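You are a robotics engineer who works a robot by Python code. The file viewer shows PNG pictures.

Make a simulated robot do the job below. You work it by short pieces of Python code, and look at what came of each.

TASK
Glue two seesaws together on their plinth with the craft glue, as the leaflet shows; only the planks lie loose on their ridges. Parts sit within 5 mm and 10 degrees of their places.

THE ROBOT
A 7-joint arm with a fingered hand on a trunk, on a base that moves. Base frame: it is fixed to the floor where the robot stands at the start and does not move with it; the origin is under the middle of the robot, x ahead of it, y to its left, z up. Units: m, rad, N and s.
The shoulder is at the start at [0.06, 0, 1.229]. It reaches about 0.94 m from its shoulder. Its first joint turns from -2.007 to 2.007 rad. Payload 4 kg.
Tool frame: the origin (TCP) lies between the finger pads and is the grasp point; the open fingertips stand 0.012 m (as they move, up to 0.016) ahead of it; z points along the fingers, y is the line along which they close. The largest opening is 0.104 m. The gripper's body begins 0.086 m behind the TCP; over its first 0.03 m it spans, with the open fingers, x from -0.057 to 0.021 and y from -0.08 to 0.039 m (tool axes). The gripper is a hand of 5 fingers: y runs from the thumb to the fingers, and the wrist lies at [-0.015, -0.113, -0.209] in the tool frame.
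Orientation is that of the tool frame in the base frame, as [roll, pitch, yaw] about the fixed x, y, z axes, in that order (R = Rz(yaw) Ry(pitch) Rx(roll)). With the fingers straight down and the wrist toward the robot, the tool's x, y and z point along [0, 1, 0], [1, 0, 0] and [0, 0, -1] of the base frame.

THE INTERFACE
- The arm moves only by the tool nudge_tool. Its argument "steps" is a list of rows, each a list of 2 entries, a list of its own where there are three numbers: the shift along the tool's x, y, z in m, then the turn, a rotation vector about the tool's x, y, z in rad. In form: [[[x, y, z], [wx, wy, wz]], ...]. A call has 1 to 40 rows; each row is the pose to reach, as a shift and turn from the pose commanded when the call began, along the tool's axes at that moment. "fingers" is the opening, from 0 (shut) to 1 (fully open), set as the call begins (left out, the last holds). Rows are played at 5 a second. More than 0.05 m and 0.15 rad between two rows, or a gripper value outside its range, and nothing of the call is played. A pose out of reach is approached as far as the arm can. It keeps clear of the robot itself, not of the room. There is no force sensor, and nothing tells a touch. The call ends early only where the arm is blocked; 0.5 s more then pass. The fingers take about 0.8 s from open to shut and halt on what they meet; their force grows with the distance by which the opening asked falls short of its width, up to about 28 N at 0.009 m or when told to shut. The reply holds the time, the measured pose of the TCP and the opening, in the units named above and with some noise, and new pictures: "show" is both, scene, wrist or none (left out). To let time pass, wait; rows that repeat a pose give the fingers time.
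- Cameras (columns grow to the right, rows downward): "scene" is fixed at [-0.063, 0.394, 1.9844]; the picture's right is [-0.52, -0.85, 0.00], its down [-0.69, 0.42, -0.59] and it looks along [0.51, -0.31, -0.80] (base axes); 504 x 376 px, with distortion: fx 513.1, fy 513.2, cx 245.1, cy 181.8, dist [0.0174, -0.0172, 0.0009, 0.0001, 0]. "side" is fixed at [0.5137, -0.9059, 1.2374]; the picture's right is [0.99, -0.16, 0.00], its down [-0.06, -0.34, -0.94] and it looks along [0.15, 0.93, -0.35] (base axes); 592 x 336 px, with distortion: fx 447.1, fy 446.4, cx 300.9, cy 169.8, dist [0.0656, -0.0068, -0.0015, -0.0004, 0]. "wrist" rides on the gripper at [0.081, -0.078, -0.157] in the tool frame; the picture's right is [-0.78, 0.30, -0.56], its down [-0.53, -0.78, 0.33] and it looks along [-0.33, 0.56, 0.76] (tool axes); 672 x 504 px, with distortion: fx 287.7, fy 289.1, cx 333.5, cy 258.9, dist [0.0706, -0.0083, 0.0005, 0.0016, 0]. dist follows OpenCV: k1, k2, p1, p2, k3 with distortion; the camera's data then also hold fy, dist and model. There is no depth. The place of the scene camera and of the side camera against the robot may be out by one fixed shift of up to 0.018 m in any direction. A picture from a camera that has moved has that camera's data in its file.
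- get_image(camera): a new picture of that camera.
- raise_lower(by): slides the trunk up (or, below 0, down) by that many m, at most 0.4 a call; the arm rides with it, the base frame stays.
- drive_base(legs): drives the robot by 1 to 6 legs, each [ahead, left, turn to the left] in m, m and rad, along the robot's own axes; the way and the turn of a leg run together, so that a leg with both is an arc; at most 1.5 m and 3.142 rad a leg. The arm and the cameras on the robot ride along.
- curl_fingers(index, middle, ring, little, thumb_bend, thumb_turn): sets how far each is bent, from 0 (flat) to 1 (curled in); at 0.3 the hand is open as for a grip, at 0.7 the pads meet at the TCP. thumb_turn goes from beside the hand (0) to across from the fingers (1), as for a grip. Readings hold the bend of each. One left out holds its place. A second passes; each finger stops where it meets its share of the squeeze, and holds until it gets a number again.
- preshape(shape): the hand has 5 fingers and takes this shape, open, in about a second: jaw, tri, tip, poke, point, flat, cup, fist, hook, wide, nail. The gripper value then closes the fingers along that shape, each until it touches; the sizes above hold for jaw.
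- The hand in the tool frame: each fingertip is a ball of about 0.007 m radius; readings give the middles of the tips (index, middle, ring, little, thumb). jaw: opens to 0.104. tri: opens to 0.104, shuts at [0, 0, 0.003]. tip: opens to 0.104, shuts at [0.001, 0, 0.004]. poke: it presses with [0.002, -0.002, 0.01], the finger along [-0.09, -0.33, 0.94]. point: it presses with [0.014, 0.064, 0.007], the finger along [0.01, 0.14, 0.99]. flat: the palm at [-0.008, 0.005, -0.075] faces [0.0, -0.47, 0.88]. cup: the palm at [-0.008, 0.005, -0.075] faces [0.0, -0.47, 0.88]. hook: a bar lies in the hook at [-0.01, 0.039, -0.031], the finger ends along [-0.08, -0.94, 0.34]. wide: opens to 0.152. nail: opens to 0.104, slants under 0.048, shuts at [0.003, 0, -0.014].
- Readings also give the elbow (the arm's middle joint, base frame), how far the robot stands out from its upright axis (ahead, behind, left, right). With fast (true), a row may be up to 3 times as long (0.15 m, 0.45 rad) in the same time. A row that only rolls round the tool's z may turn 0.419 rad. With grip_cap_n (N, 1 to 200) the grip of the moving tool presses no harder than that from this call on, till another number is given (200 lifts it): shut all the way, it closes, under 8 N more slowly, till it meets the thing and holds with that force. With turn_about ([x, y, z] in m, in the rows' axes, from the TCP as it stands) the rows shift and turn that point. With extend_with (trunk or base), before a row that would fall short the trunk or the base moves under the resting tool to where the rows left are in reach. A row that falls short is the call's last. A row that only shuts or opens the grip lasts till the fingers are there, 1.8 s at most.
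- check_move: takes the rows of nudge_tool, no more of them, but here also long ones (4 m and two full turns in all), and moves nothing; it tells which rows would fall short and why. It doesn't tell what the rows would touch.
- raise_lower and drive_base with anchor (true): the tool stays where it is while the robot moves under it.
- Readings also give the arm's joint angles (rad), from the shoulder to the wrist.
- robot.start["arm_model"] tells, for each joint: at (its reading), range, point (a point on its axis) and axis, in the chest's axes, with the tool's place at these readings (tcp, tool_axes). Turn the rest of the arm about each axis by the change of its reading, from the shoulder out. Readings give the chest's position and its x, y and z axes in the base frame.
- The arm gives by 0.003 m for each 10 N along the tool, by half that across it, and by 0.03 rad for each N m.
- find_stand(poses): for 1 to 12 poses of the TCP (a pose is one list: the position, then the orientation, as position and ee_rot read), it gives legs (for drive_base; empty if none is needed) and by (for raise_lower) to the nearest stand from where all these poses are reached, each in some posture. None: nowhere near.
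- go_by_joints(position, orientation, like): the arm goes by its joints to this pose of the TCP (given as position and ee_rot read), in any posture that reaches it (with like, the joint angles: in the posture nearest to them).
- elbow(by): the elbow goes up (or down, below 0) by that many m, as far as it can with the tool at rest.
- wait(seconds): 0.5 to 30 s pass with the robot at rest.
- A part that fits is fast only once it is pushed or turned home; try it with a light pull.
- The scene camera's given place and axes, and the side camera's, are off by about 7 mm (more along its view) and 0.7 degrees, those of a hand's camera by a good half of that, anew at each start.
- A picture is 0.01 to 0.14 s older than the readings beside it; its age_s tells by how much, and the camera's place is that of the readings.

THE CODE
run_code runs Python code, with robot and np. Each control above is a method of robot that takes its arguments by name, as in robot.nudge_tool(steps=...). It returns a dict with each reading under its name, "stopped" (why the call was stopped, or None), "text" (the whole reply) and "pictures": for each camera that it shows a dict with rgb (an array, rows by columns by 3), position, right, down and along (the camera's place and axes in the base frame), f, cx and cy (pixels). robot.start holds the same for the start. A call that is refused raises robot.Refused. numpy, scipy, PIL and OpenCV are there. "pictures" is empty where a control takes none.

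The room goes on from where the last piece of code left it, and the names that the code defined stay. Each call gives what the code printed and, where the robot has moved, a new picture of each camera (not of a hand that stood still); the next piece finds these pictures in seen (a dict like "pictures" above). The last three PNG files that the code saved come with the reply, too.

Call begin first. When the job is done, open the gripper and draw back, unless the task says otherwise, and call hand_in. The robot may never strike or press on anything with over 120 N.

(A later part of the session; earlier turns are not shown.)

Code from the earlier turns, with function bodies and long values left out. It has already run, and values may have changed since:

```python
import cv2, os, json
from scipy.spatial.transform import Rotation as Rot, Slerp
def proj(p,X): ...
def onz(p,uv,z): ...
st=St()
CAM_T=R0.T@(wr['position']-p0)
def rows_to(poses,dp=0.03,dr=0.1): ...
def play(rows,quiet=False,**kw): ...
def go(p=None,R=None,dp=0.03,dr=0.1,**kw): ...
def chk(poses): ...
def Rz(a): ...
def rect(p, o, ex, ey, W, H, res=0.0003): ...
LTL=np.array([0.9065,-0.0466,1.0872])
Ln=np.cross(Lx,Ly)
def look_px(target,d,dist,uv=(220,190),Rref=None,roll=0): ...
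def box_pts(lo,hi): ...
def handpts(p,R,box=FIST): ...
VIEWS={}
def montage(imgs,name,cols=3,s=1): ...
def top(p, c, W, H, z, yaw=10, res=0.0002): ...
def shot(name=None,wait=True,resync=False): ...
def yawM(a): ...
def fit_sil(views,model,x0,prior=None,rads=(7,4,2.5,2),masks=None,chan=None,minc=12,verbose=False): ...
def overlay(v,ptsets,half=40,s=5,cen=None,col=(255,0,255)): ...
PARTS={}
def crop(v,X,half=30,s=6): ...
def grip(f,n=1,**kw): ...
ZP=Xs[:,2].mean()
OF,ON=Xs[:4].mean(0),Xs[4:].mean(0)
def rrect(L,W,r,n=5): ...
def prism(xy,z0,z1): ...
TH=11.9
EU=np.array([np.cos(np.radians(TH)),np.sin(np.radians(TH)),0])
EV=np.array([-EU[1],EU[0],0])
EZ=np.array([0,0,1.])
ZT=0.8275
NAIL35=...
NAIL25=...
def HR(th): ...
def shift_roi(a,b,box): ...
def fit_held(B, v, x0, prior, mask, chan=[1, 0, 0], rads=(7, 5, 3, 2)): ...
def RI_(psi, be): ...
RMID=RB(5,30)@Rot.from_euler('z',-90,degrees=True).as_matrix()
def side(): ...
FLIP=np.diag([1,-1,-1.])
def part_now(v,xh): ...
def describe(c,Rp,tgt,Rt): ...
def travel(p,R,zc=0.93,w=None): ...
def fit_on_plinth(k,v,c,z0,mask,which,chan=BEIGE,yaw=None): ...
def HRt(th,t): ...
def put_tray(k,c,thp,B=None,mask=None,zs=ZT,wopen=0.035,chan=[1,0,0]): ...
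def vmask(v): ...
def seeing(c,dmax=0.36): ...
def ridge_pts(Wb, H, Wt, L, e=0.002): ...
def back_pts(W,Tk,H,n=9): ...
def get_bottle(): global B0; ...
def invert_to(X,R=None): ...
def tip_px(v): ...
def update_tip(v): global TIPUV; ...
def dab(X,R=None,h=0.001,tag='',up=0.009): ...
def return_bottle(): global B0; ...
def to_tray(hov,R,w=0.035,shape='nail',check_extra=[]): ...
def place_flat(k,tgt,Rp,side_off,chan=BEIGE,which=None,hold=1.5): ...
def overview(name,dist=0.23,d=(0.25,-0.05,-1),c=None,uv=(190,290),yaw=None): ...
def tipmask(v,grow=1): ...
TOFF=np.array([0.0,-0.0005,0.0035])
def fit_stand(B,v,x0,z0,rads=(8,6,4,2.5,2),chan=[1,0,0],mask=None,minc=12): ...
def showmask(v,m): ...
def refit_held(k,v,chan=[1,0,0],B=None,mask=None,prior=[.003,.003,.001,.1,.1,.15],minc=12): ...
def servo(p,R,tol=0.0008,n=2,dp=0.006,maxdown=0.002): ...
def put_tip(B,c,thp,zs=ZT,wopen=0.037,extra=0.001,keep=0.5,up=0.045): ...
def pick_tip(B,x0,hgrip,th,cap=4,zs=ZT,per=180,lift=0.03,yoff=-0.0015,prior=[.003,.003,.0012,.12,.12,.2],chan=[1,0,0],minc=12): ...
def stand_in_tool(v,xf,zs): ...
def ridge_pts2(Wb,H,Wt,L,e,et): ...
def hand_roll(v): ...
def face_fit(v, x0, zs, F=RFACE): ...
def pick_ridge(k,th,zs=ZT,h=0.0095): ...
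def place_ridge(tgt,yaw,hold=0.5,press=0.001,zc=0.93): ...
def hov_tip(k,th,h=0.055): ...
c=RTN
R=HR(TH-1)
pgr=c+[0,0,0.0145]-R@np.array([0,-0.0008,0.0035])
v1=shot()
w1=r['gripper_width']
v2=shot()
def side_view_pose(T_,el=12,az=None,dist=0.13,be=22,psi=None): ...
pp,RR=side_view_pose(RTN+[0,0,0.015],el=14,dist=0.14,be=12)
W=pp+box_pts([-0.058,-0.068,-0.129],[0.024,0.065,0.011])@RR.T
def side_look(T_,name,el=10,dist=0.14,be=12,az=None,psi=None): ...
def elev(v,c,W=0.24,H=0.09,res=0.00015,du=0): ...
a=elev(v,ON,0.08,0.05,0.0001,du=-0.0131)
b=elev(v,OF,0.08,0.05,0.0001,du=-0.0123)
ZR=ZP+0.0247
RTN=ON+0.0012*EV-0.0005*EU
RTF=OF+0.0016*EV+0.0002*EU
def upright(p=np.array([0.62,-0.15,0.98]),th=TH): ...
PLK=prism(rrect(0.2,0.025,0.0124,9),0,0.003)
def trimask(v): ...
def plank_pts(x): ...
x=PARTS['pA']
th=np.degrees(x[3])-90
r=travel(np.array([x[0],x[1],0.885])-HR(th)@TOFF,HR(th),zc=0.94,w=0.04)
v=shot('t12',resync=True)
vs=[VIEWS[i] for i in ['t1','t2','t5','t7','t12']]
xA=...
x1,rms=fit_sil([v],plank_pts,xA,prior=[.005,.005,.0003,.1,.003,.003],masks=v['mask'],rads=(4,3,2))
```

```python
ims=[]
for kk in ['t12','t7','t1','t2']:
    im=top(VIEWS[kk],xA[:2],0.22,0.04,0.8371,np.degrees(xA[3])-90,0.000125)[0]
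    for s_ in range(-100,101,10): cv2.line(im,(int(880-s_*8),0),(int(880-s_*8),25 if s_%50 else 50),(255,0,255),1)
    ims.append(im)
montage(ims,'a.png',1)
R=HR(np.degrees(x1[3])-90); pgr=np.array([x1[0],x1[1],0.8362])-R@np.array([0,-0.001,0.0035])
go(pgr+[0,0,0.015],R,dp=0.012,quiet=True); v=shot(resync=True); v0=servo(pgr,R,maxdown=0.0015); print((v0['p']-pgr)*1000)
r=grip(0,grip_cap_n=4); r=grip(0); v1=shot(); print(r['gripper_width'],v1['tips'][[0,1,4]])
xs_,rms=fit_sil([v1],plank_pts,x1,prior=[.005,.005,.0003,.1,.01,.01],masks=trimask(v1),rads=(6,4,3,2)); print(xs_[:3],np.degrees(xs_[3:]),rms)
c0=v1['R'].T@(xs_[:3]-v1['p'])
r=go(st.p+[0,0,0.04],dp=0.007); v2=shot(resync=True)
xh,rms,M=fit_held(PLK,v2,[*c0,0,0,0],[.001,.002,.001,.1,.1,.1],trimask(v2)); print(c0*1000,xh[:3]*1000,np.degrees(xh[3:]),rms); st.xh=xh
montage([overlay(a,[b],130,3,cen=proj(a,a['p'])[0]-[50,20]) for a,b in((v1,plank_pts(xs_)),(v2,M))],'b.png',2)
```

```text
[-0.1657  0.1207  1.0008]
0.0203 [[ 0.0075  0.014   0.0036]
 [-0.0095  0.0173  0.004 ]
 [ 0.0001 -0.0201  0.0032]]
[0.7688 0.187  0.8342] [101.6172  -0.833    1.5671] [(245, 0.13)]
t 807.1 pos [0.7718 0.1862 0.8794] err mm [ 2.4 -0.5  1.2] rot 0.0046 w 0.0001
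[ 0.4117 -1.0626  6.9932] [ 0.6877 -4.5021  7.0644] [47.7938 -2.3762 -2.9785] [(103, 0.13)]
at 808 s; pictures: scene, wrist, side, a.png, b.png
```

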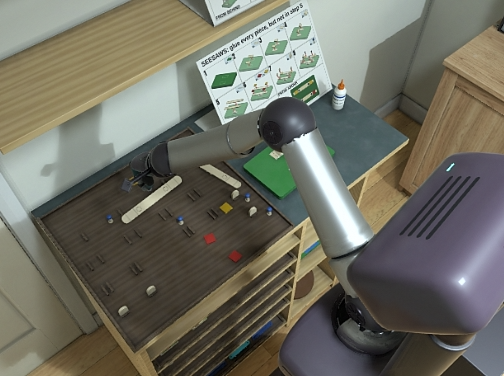

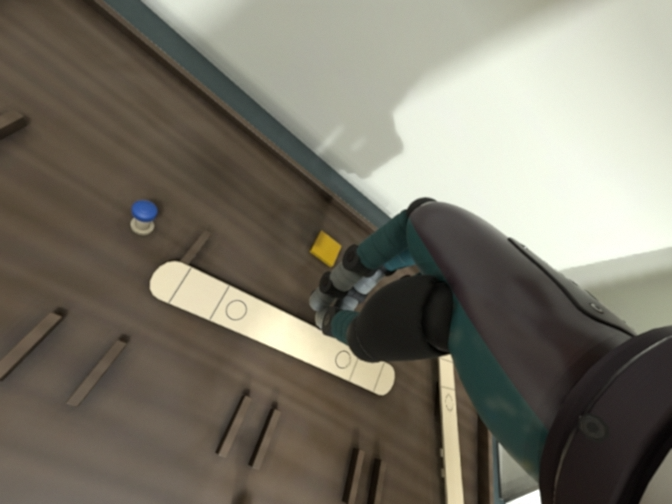

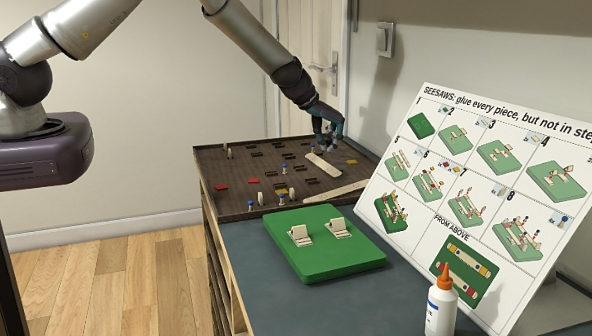

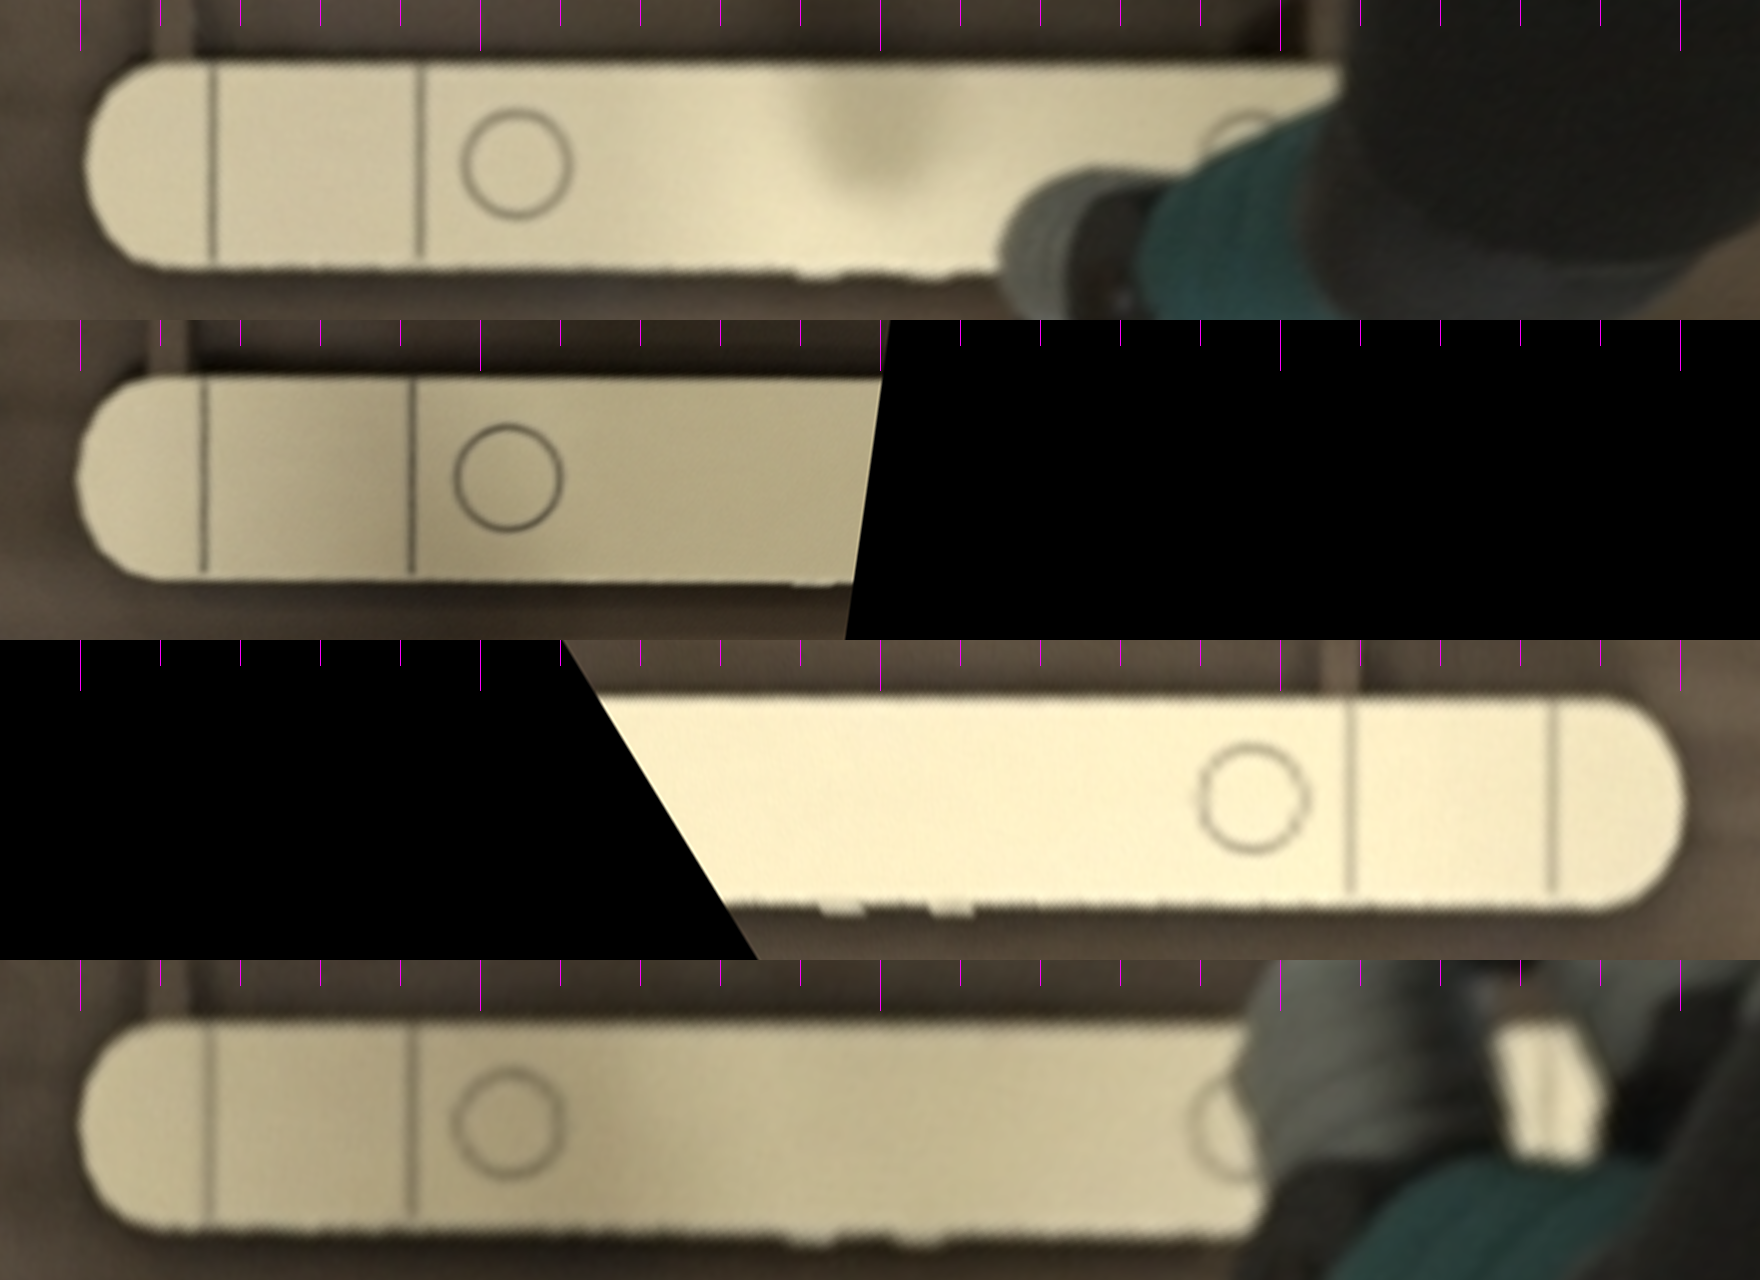

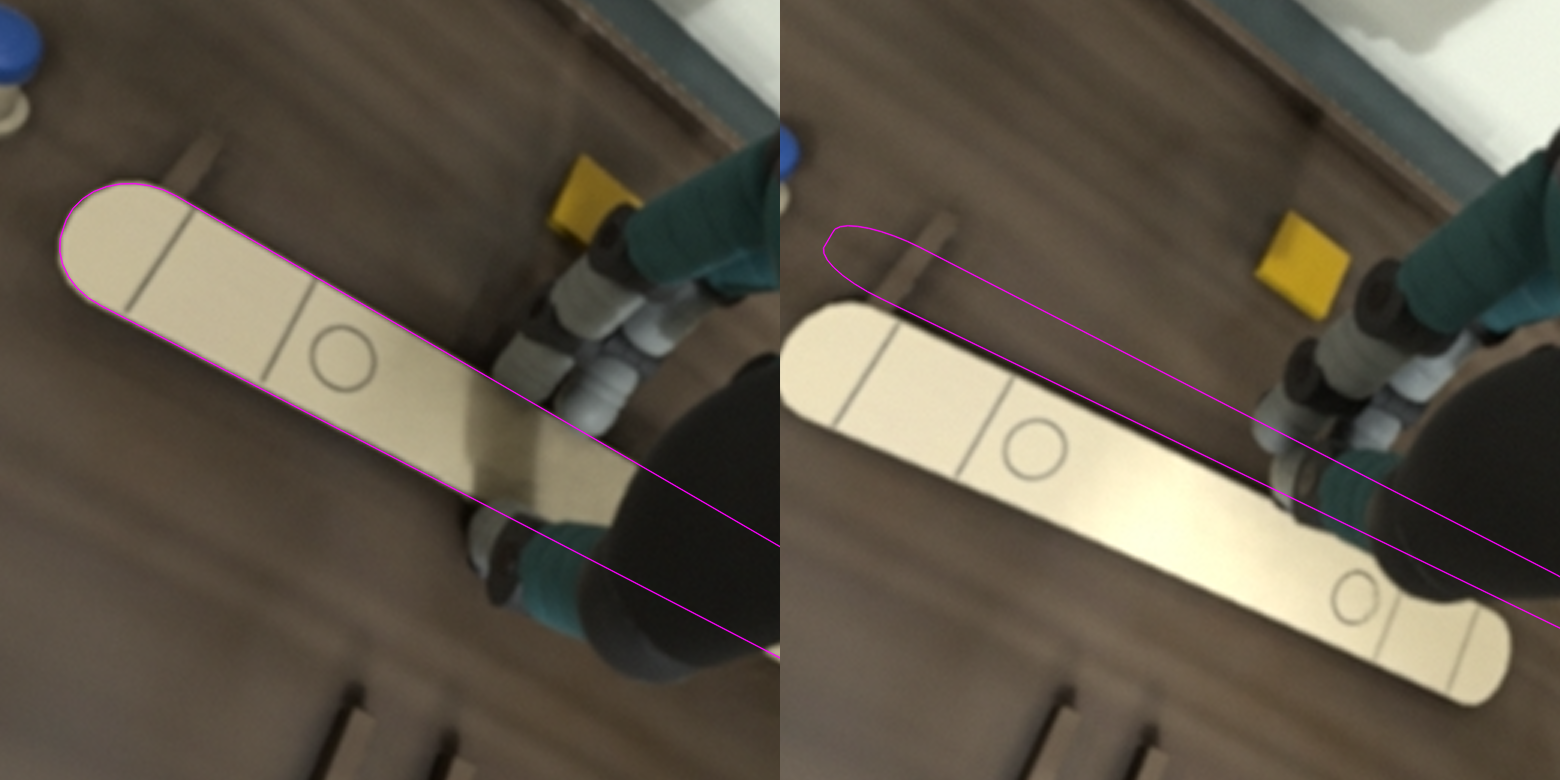

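```python
PLK=prism(rrect(0.2,0.025,0.0124,9),-0.002,0)   # origin on the top face
va=dict(v2); va['mask']=trimask(v2)
e=onz(v2,[(150,281),(393,381)],0.8325); c=e.mean(0); yaw=np.arctan2(*(e[0]-e[1])[[1,0]]); print(e,np.linalg.norm(e[0]-e[1]),np.degrees(yaw))
go(st.p+[0,0,0.05]); st.last=robot.preshape(shape='nail'); grip(0.035/0.104,grip_cap_n=5)
vs=[va]
for nm,d,uv,yw in [('p1',(0.1,0.45,-1),(190,280),55),('p2',(0.6,-0.1,-1),(190,270),12),('p3',(0.1,-0.45,-1),(190,300),-15)]:
    pp,RR=look_px(c,d,0.24,uv=uv,Rref=HR(yw)); W=handpts(pp,RR); print(nm,pp,W[:,2].min(),chk([(pp,RR)]).split('\n')[0][:60])
    if chk([(pp,RR)]).startswith('every'):
        go(pp,RR,quiet=True); v=shot(nm,resync=True); v['mask']=NAIL35; vs.append(v)
xA,rms=fit_sil(vs,plank_pts,[c[0],c[1],0.8325,yaw,0,0],prior=[.005,.005,.005,.1,.05,.01],masks=[vmask(a) for a in vs],rads=(8,5,3,2)); print(xA[:3],np.degrees(xA[3:]),rms)
montage([overlay(a,[plank_pts(xA)],150,2) for a in vs],'a.png',2,1.2)
```

```text
[[0.7321 0.28   0.8325]
 [0.7854 0.0826 0.8325]] 0.20444374412053368 105.10077701657232
t 809.2 pos [0.7712 0.1862 0.9277] err mm [ 0.5 -1.  -1.7] rot 0.0028 w 0.0001
p1 [0.8336 0.1311 0.8903] 0.8895695729581593 every row is in reach
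p2 [0.7521 0.1097 0.914 ] 0.9114331392085833 every row is in reach
p3 [0.76   0.1338 0.9257] 0.9258438065302527 every row is in reach
[0.7588 0.1848 0.8358] [103.2576  -1.3046 -17.9039] [(269, 0.75), (380, 1.12), (439, 0.33), (395, 0.52)]
at 821 s; pictures: scene, wrist, side, a.png
```

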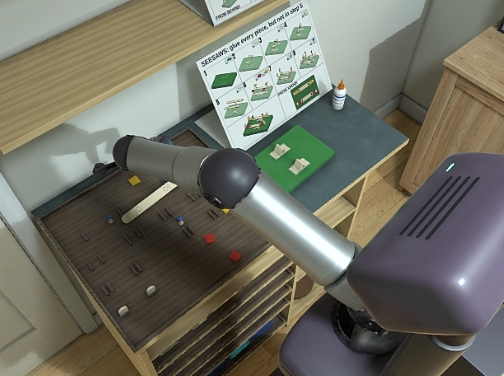

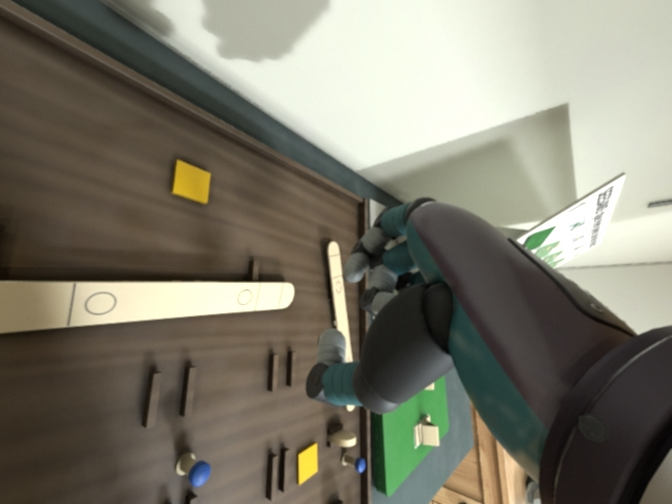

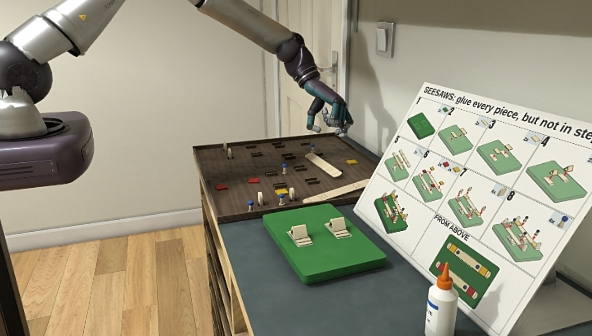

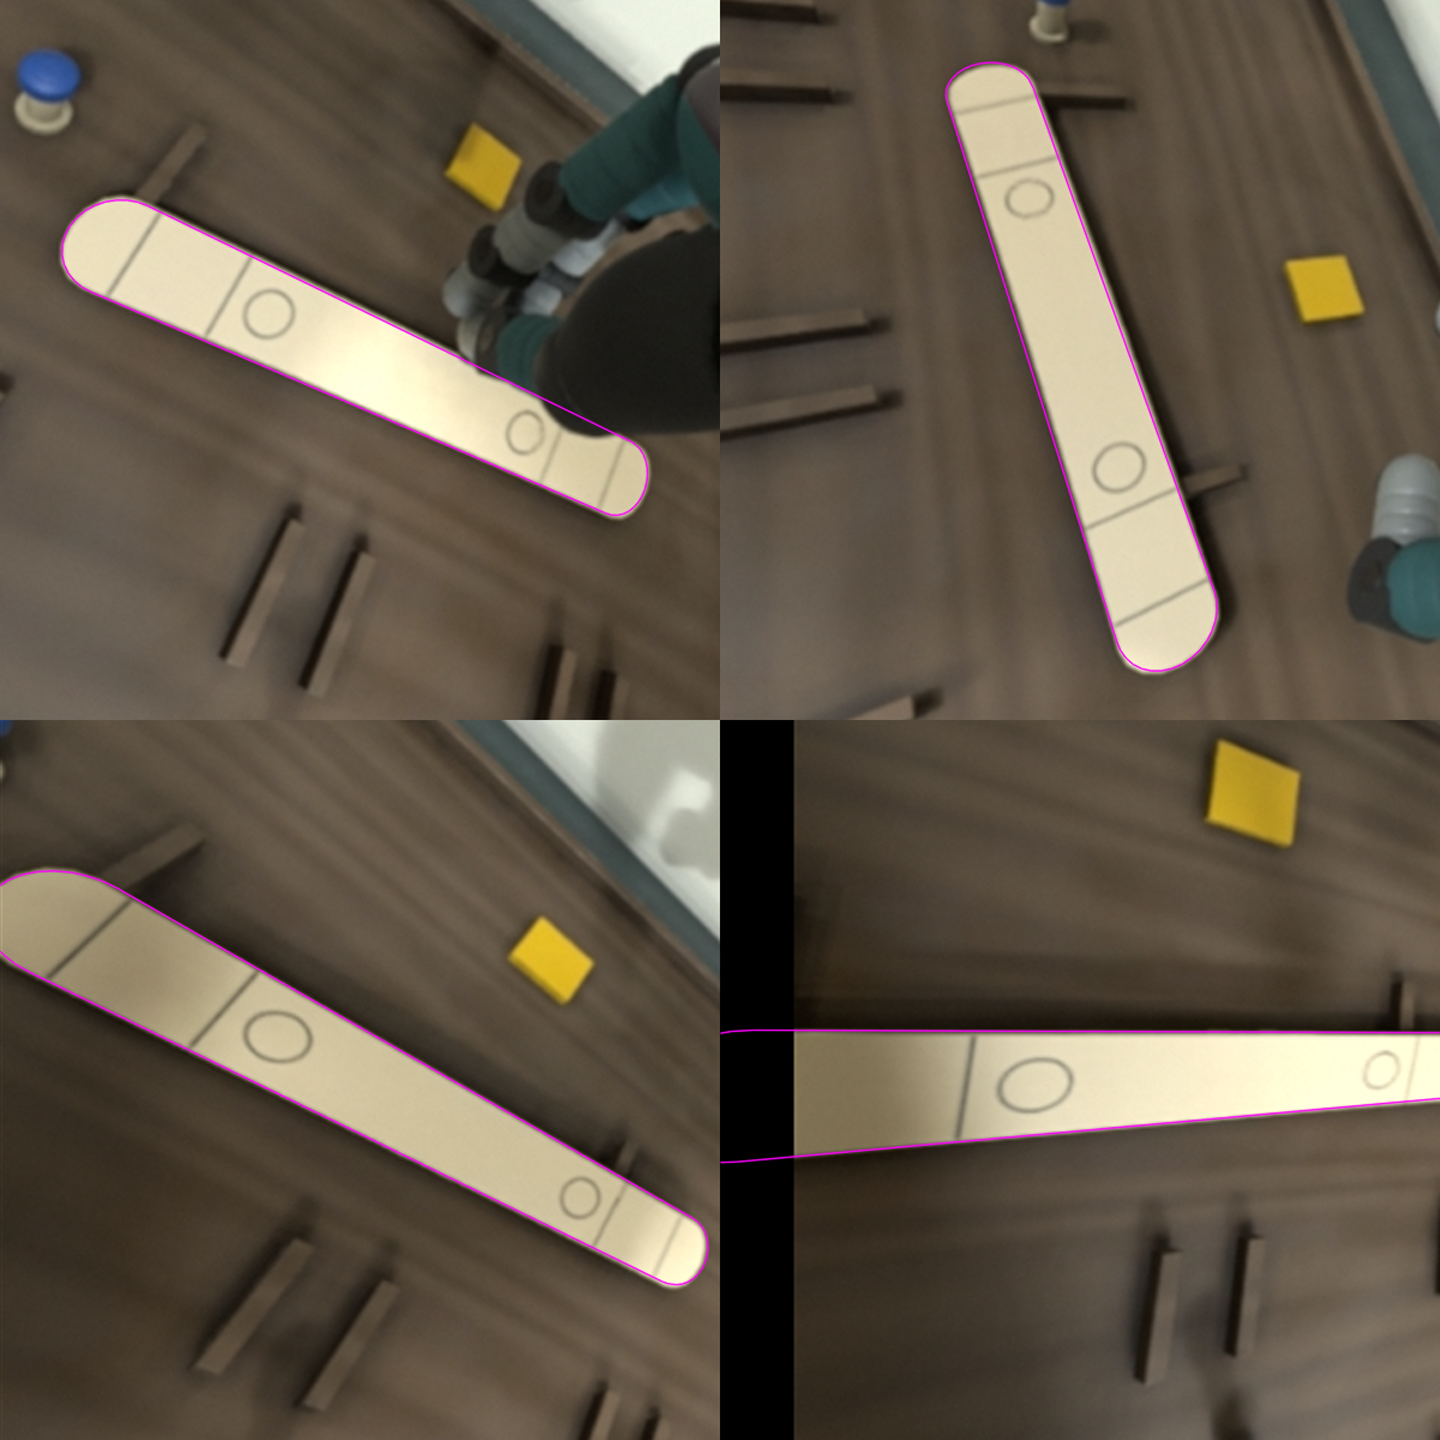

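```python
go(st.p+[-0.03,0.02,0.02]); st.last=robot.preshape(shape='tip'); grip(0.002/0.104)
ex=np.array([np.cos(xA[3]),np.sin(xA[3]),0]); eu=np.array([ex[1],-ex[0],0]); R=HR(np.degrees(xA[3])-90)
P0=np.r_[xA[:2],0.8385]-0.018*ex+(0.012+0.015+0.005)*eu-R@np.array([0,0,0.0035])
travel(P0+[0,0,0.035],R,zc=0.90); v=shot(resync=True); print(v['tips'][[0,4]])
v0=servo(P0,R,maxdown=0.001); print((v0['p']-P0)*1000)
ims=[crop(v0,xA[:3]+0.02*ex,130,2)]
for i in range(2):
    go(st.p-(0.012 if i==0 else 0.008)*eu,dp=0.002,quiet=True); v=shot(); ims.append(crop(v,xA[:3]+0.02*ex,130,2))
montage(ims,'a.png',3,1.15)
```

```text
t 822.6 pos [0.7293 0.1556 0.9457] err mm [-0.4  1.8 -0.1] rot 0.0027 w 0.0343
[[ 0.0016  0.0052  0.0042]
 [-0.0008 -0.0064  0.0041]]
[ 0.3257 -0.0706 -0.701 ]
at 839 s; pictures: scene, wrist, side, a.png
```

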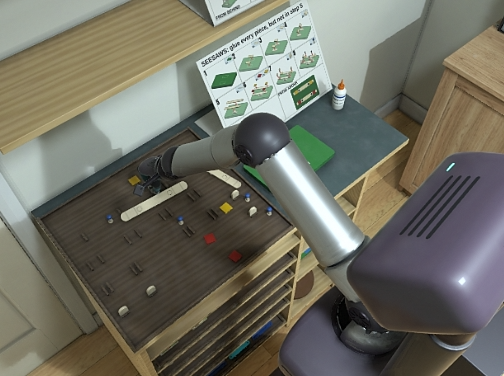

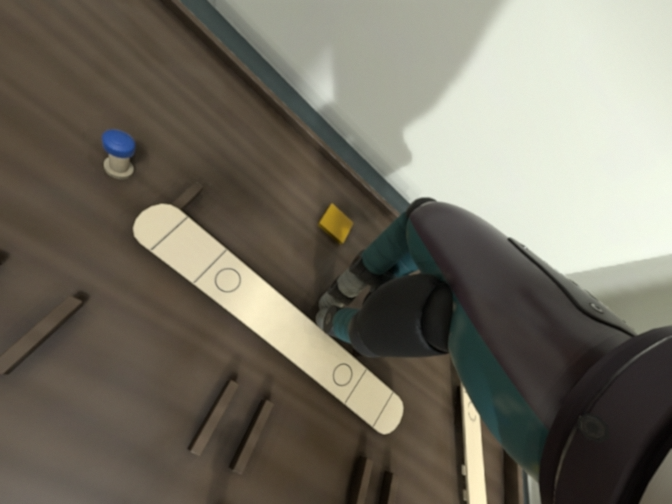

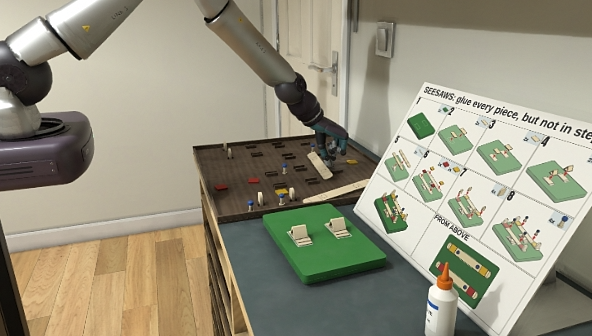

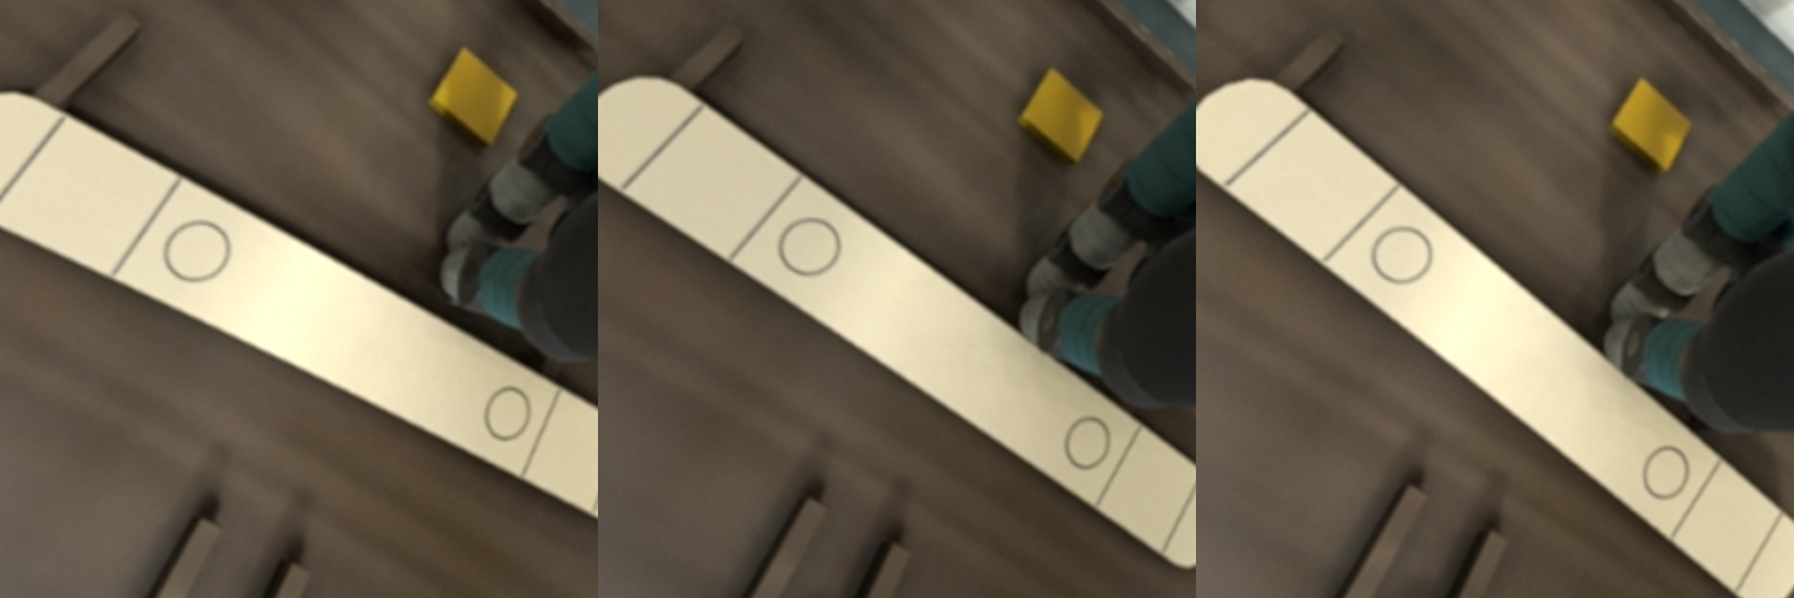

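```python
def closedmask(v): return tipmask(v)
def measure_plank(x0,specs=None,maskf=tipmask,first=None):
    vs=[] if first is None else [first]; c=np.array(x0[:3])
    for d,uv,yw in specs or [((0.1,0.45,-1),(190,280),55),((0.45,-0.1,-1),(190,290),12)]:
        pp,RR=look_px(c,d,0.25,uv=uv,Rref=HR(yw))
        a=st.p.copy(); a[2]=max(a[2],pp[2]); c_=chk([(a,st.R),(pp,RR)]); assert c_.startswith('every'),c_
        play(rows_to([(a,st.R),(pp,RR)],0.025,0.12),quiet=True); v=shot(resync=True); v['mask']=maskf(v) if callable(maskf) else maskf; vs.append(v)
    x,rms=fit_sil(vs,plank_pts,x0,prior=[.005,.005,.005,.1,.05,.1],masks=[vmask(a) for a in vs],rads=(9,6,4,3,2)); print(x[:3],np.degrees(x[3:]),rms)
    return x,vs
v['mask']=tipmask(v)
e=onz(v,[(137,218),(399,425)],0.8345); c=e.mean(0); yaw=np.arctan2(*(e[0]-e[1])[[1,0]]); print(e,np.linalg.norm(e[0]-e[1]),np.degrees(yaw))
go(st.p+0.004*eu+[0,0,0.002],quiet=True); go(st.p+[0,0,0.05],dp=0.01,quiet=True)
xA,vs=measure_plank([c[0],c[1],0.8345,yaw,0,-0.1],first=v)
montage([overlay(a,[plank_pts(xA)],160,2) for a in vs],'a.png',3,0.95)
```

```text
[[0.7402 0.2812 0.8345]
 [0.7527 0.0807 0.8345]] 0.2008244920739244 93.56264472870238
[0.7516 0.1829 0.8321] [93.0805  1.793  -6.1469] [(354, 1.24), (365, 0.55), (406, 0.35)]
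at 852 s; pictures: scene, wrist, side, a.png
```

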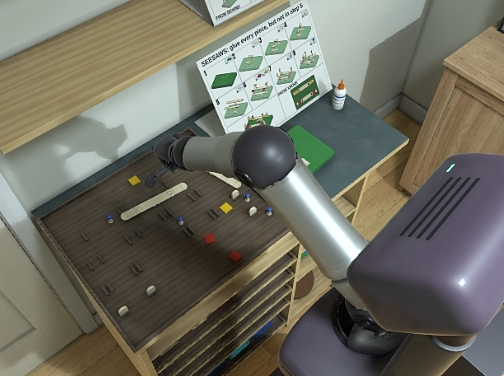

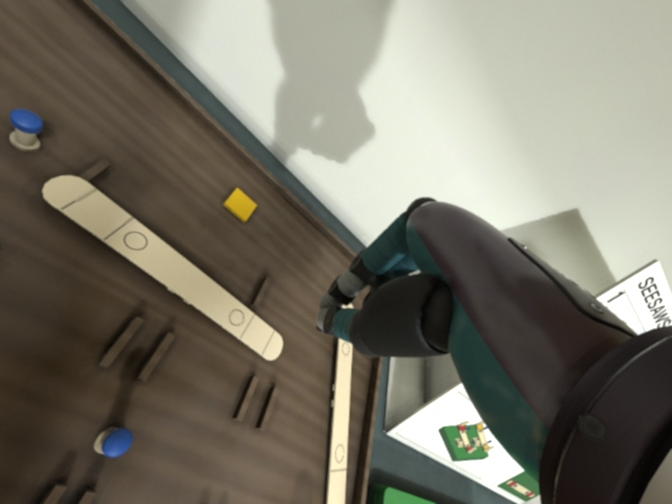

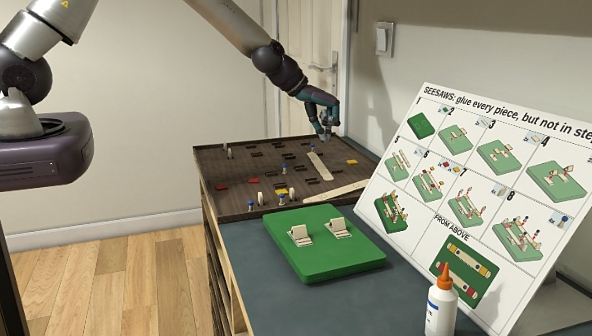

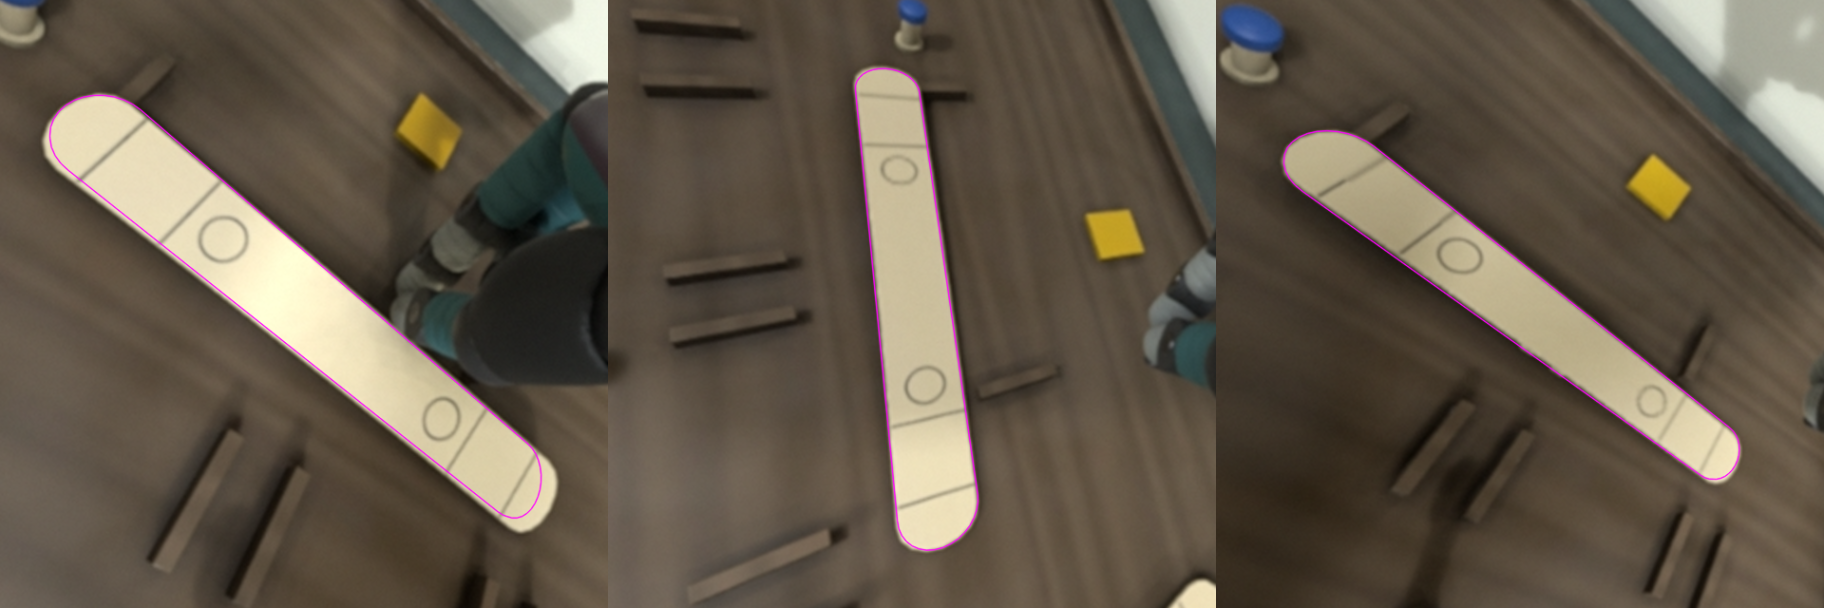

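```python
xA,rms=fit_sil(vs[1:],plank_pts,xA,prior=[.005,.005,.005,.1,.05,.1],masks=[vmask(a) for a in vs[1:]],rads=(4,3,2)); print(xA[:3],np.degrees(xA[3:]),rms)
st.last=robot.preshape(shape='nail'); grip(0.035/0.104,grip_cap_n=5)
def plank_R(x): return yawM(x[3])@Rot.from_euler('yx',[-x[4],x[5]]).as_matrix()
def plank_grasp(x,s,below=0.0012,t=0.002):
    Rp=yawM(x[3])@Rot.from_euler('y',-x[4]).as_matrix(); R=Rp@FLIP
    under=x[:3]+Rp@np.array([s,0,-t-below])
    return under-R@np.array([0.0027,-0.0015,-0.0075]),R
pgr,R=plank_grasp(xA,-0.036); print(pgr,'nail height over tray',pgr[2]+0.0075-ZT)
travel(pgr+[0,0,0.04],R,zc=0.90); v=shot(resync=True); v['mask']=NAIL35
x1,rms=fit_sil([v],plank_pts,xA,prior=[.005,.005,.0003,.1,.003,.02],masks=NAIL35,rads=(4,3,2)); print(x1[:3],np.degrees(x1[3:]),rms)
xA2,rms=fit_sil(vs[1:]+[v],plank_pts,xA,prior=[.005,.005,.005,.1,.05,.1],masks=[vmask(a) for a in vs[1:]+[v]],rads=(3,2)); print(xA2[:3],np.degrees(xA2[3:]),rms)
base=pgr+R@np.array([0,0,-0.0075])
foot=[base+np.array([[a,b,0] for a in(-0.006,0.011) for b in yy])@R.T for yy in((-0.055,-0.017),(0.017,0.05))]
montage([overlay(v,[plank_pts(x1)]+foot,160,3,cen=proj(v,x1[:3])[0])],'a.png',1)
```

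```text
[0.7518 0.1828 0.8323] [93.1174  1.7809 -2.0058] [(365, 0.42), (404, 0.22)]
[0.7554 0.1446 0.8204] nail height over tray 0.0004312617678314812
[0.7521 0.1831 0.8323] [93.2246  1.7887 -0.6966] [(372, 0.19)]
[0.7518 0.1829 0.8325] [93.1232  1.7163 -1.4084] [(365, 0.39), (405, 0.2), (371, 0.26)]
at 859 s; pictures: scene, wrist, side, a.png
```

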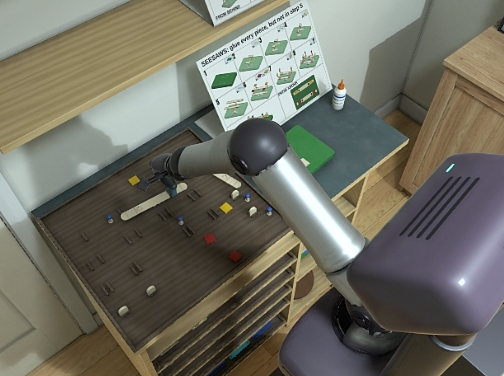

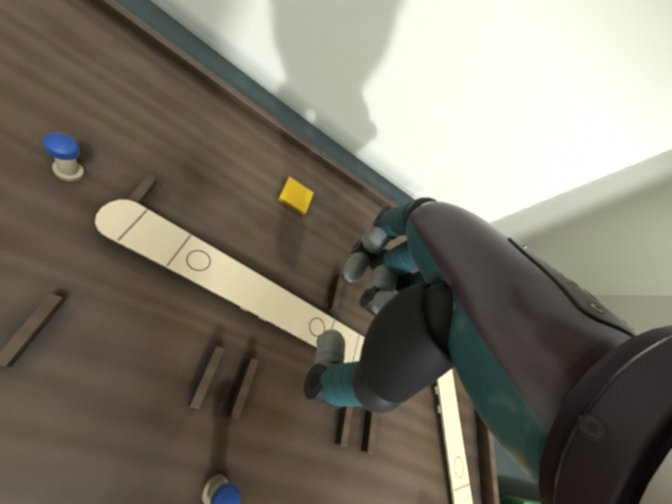

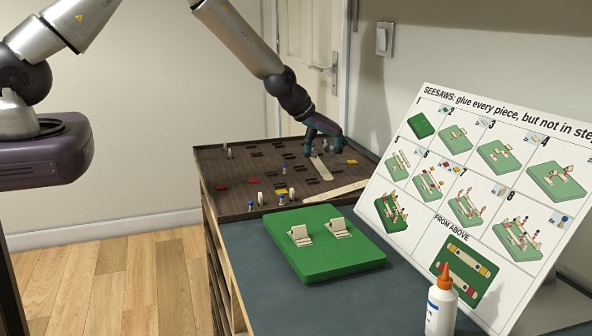

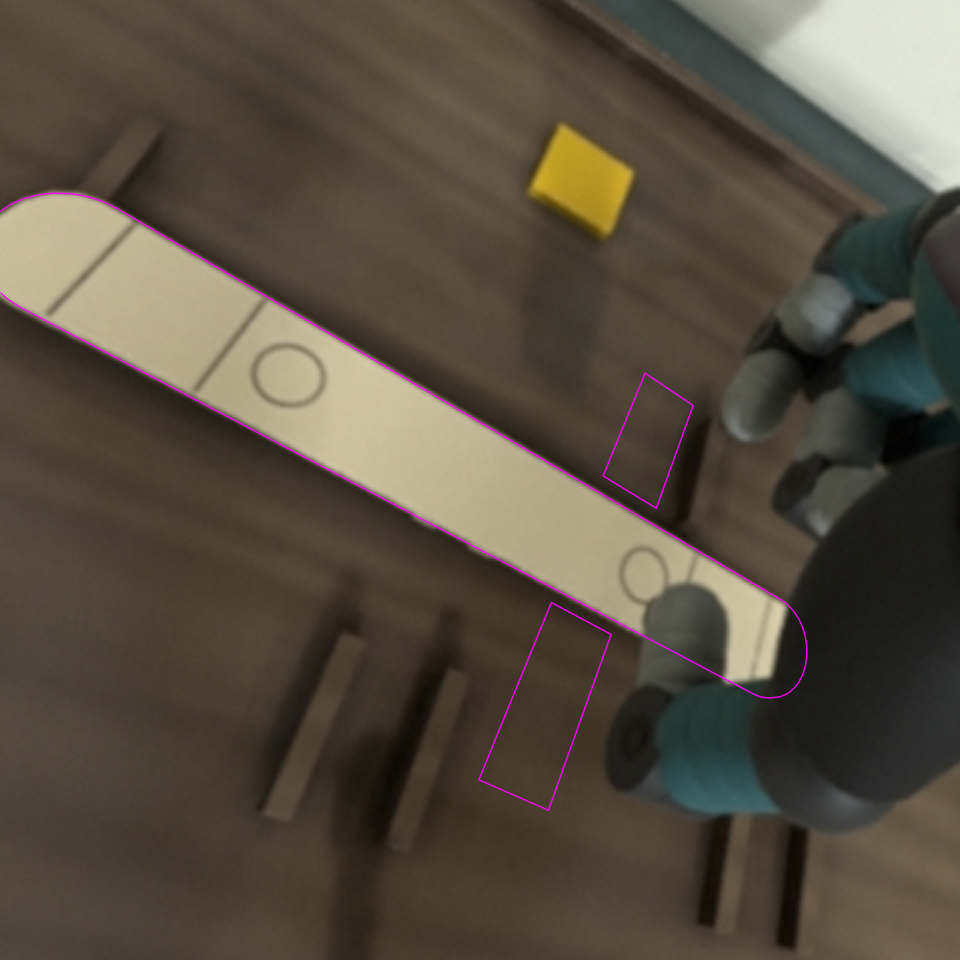

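```python
xA=xA2.copy(); xA[:2]=x1[:2]; xA[3]=x1[3]
pgr,R=plank_grasp(xA,-0.031,below=0.0014); print('nail height over tray',pgr[2]+0.0075-ZT)
go(pgr+[0,0,0.008],R,dp=0.01,quiet=True); v=shot(resync=True); v0=servo(pgr,R,dp=0.004,maxdown=0.001); print((v0['p']-pgr)*1000)
r=grip(0,grip_cap_n=5); v1=shot(); print(r['gripper_width'],v1['tips'][[0,4]])
def fit_plank_held(v,x0,prior=[.002,.003,.001,.1,.1,.1],rads=(7,5,3,2),chan=[1,0,0]):
    return fit_held(PLK,v,x0,prior,NAIL25,rads=rads,chan=chan)
c0=v0['R'].T@(xA[:3]-v0['p']); print(c0*1000)
xh,rms,M1=fit_plank_held(v1,[*c0,0,0,0]); print(xh[:3]*1000,np.degrees(xh[3:]),rms)
r=go(st.p+[0,0,0.008],dp=0.002); v2=shot()
xh,rms,M2=fit_plank_held(v2,xh); print(r['gripper_width'],xh[:3]*1000,np.degrees(xh[3:]),rms); st.xh=xh
montage([overlay(a,[b],140,3,cen=proj(a,a['p'])[0]-[90,30]) for a,b in((v1,M1),(v2,M2))],'a.png',2)
```

```text
nail height over tray 0.0006151189085014108
[ 0.5147  0.2011 -0.1203]
0.0182 [[ 0.0033  0.0131 -0.0131]
 [ 0.0018 -0.0213 -0.0154]]
[ 33.5673  -2.2113 -10.8809]
[ 32.6468  -3.0702 -10.3466] [ 1.4644  0.9097 -0.6348] [(370, 0.12)]
t 865.2 pos [0.7559 0.1517 0.8284] err mm [ 0.4  1.9 -0.2] rot 0.0085 w 0.0167
0.0167 [ 33.7083  -4.0732 -10.2664] [-2.5013  4.4573 -0.7738] [(379, 0.14)]
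at 866 s; pictures: scene, wrist, side, a.png
```

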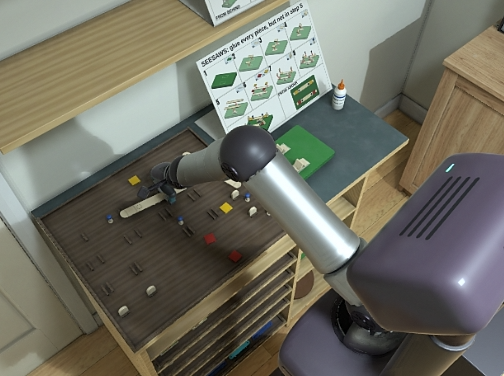

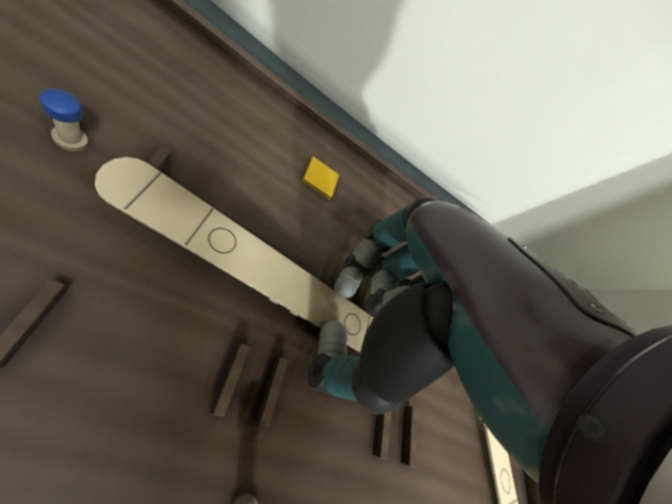

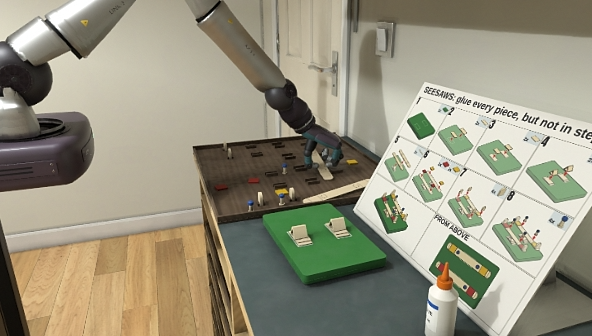

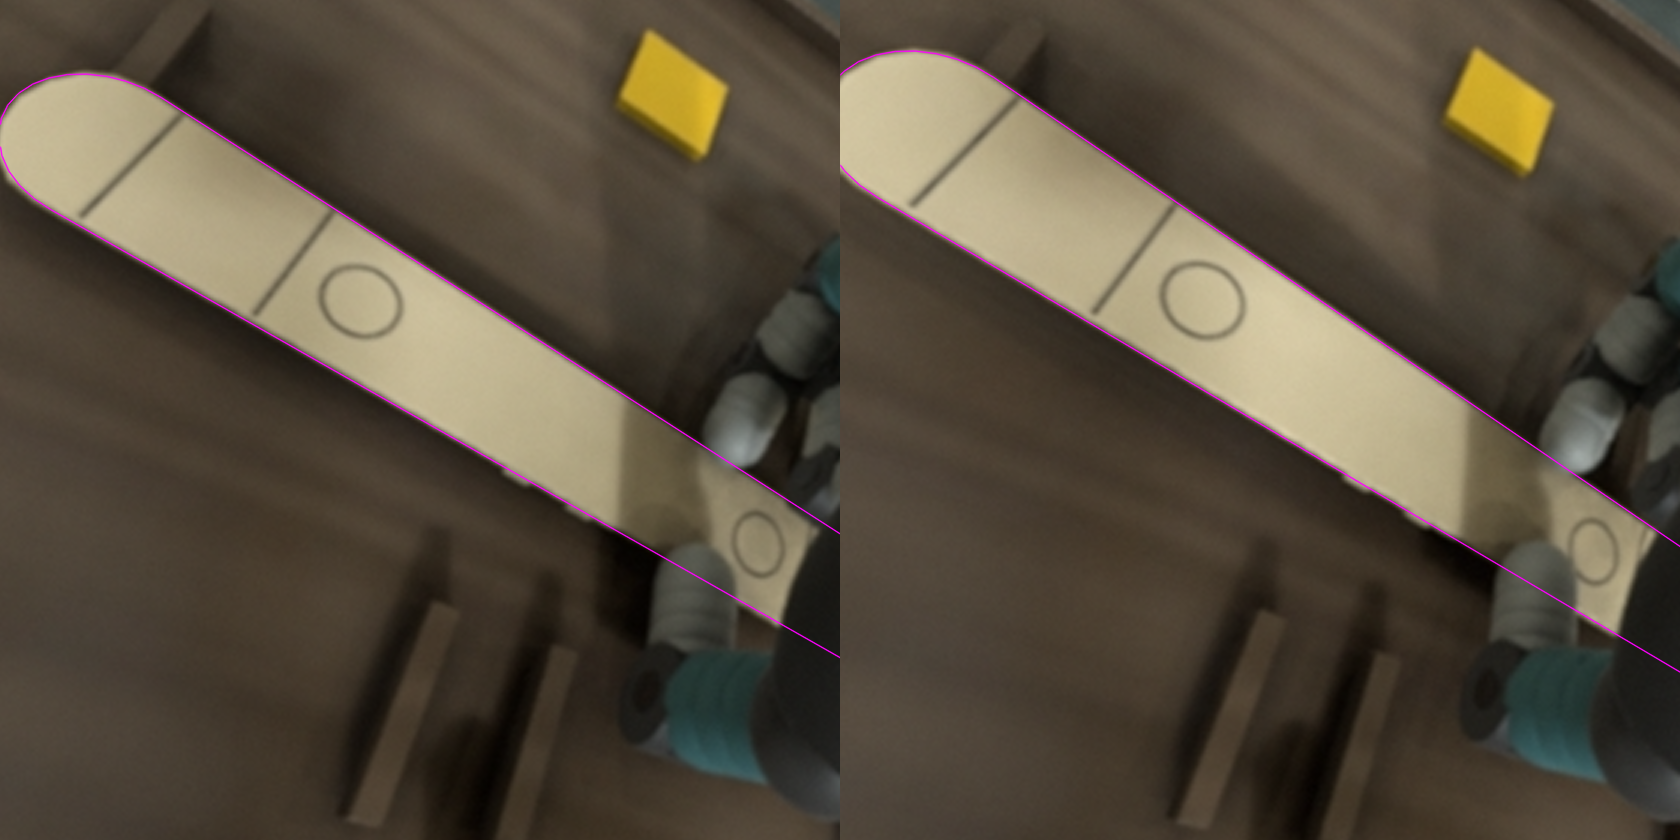

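```python
robot.wait(seconds=3); v=shot()
xh,rms,M=fit_plank_held(v,st.xh,rads=(4,3,2)); print(st.last['gripper_width'],xh[:3]*1000,np.degrees(xh[3:]),rms)
assert np.abs(xh[3:]-st.xh[3:]).max()<0.06
st.xh=xh
r=go(st.p+[0,0,0.02],dp=0.005); v=shot(resync=True)
xh,rms,M=fit_plank_held(v,st.xh,rads=(5,3,2)); print(st.last['gripper_width'],xh[:3]*1000,np.degrees(xh[3:]),rms); st.xh=xh
a=side(); c,Rq=part_now(v,xh); print('tilt',np.degrees(np.arcsin(Rq[2,0])),'roll',np.degrees(np.arcsin(Rq[2,1])))
montage([overlay(v,[M],140,3,cen=proj(v,v['p'])[0]-[90,30]),overlay(a,[M],42,10)],'a.png',2)
```

```text
0.0095 [ 34.3651  -3.9365 -10.0742] [0.9579 5.3929 3.3496] [(378, 0.16)]
Traceback (most recent call last):
  File "code89", line 4, in <module>
    assert np.abs(xh[3:]-st.xh[3:]).max()<0.06
           ^^^^^^^^^^^^^^^^^^^^^^^^^^^^^^^^^^^
AssertionError
at 869 s; pictures: scene, wrist, side
```

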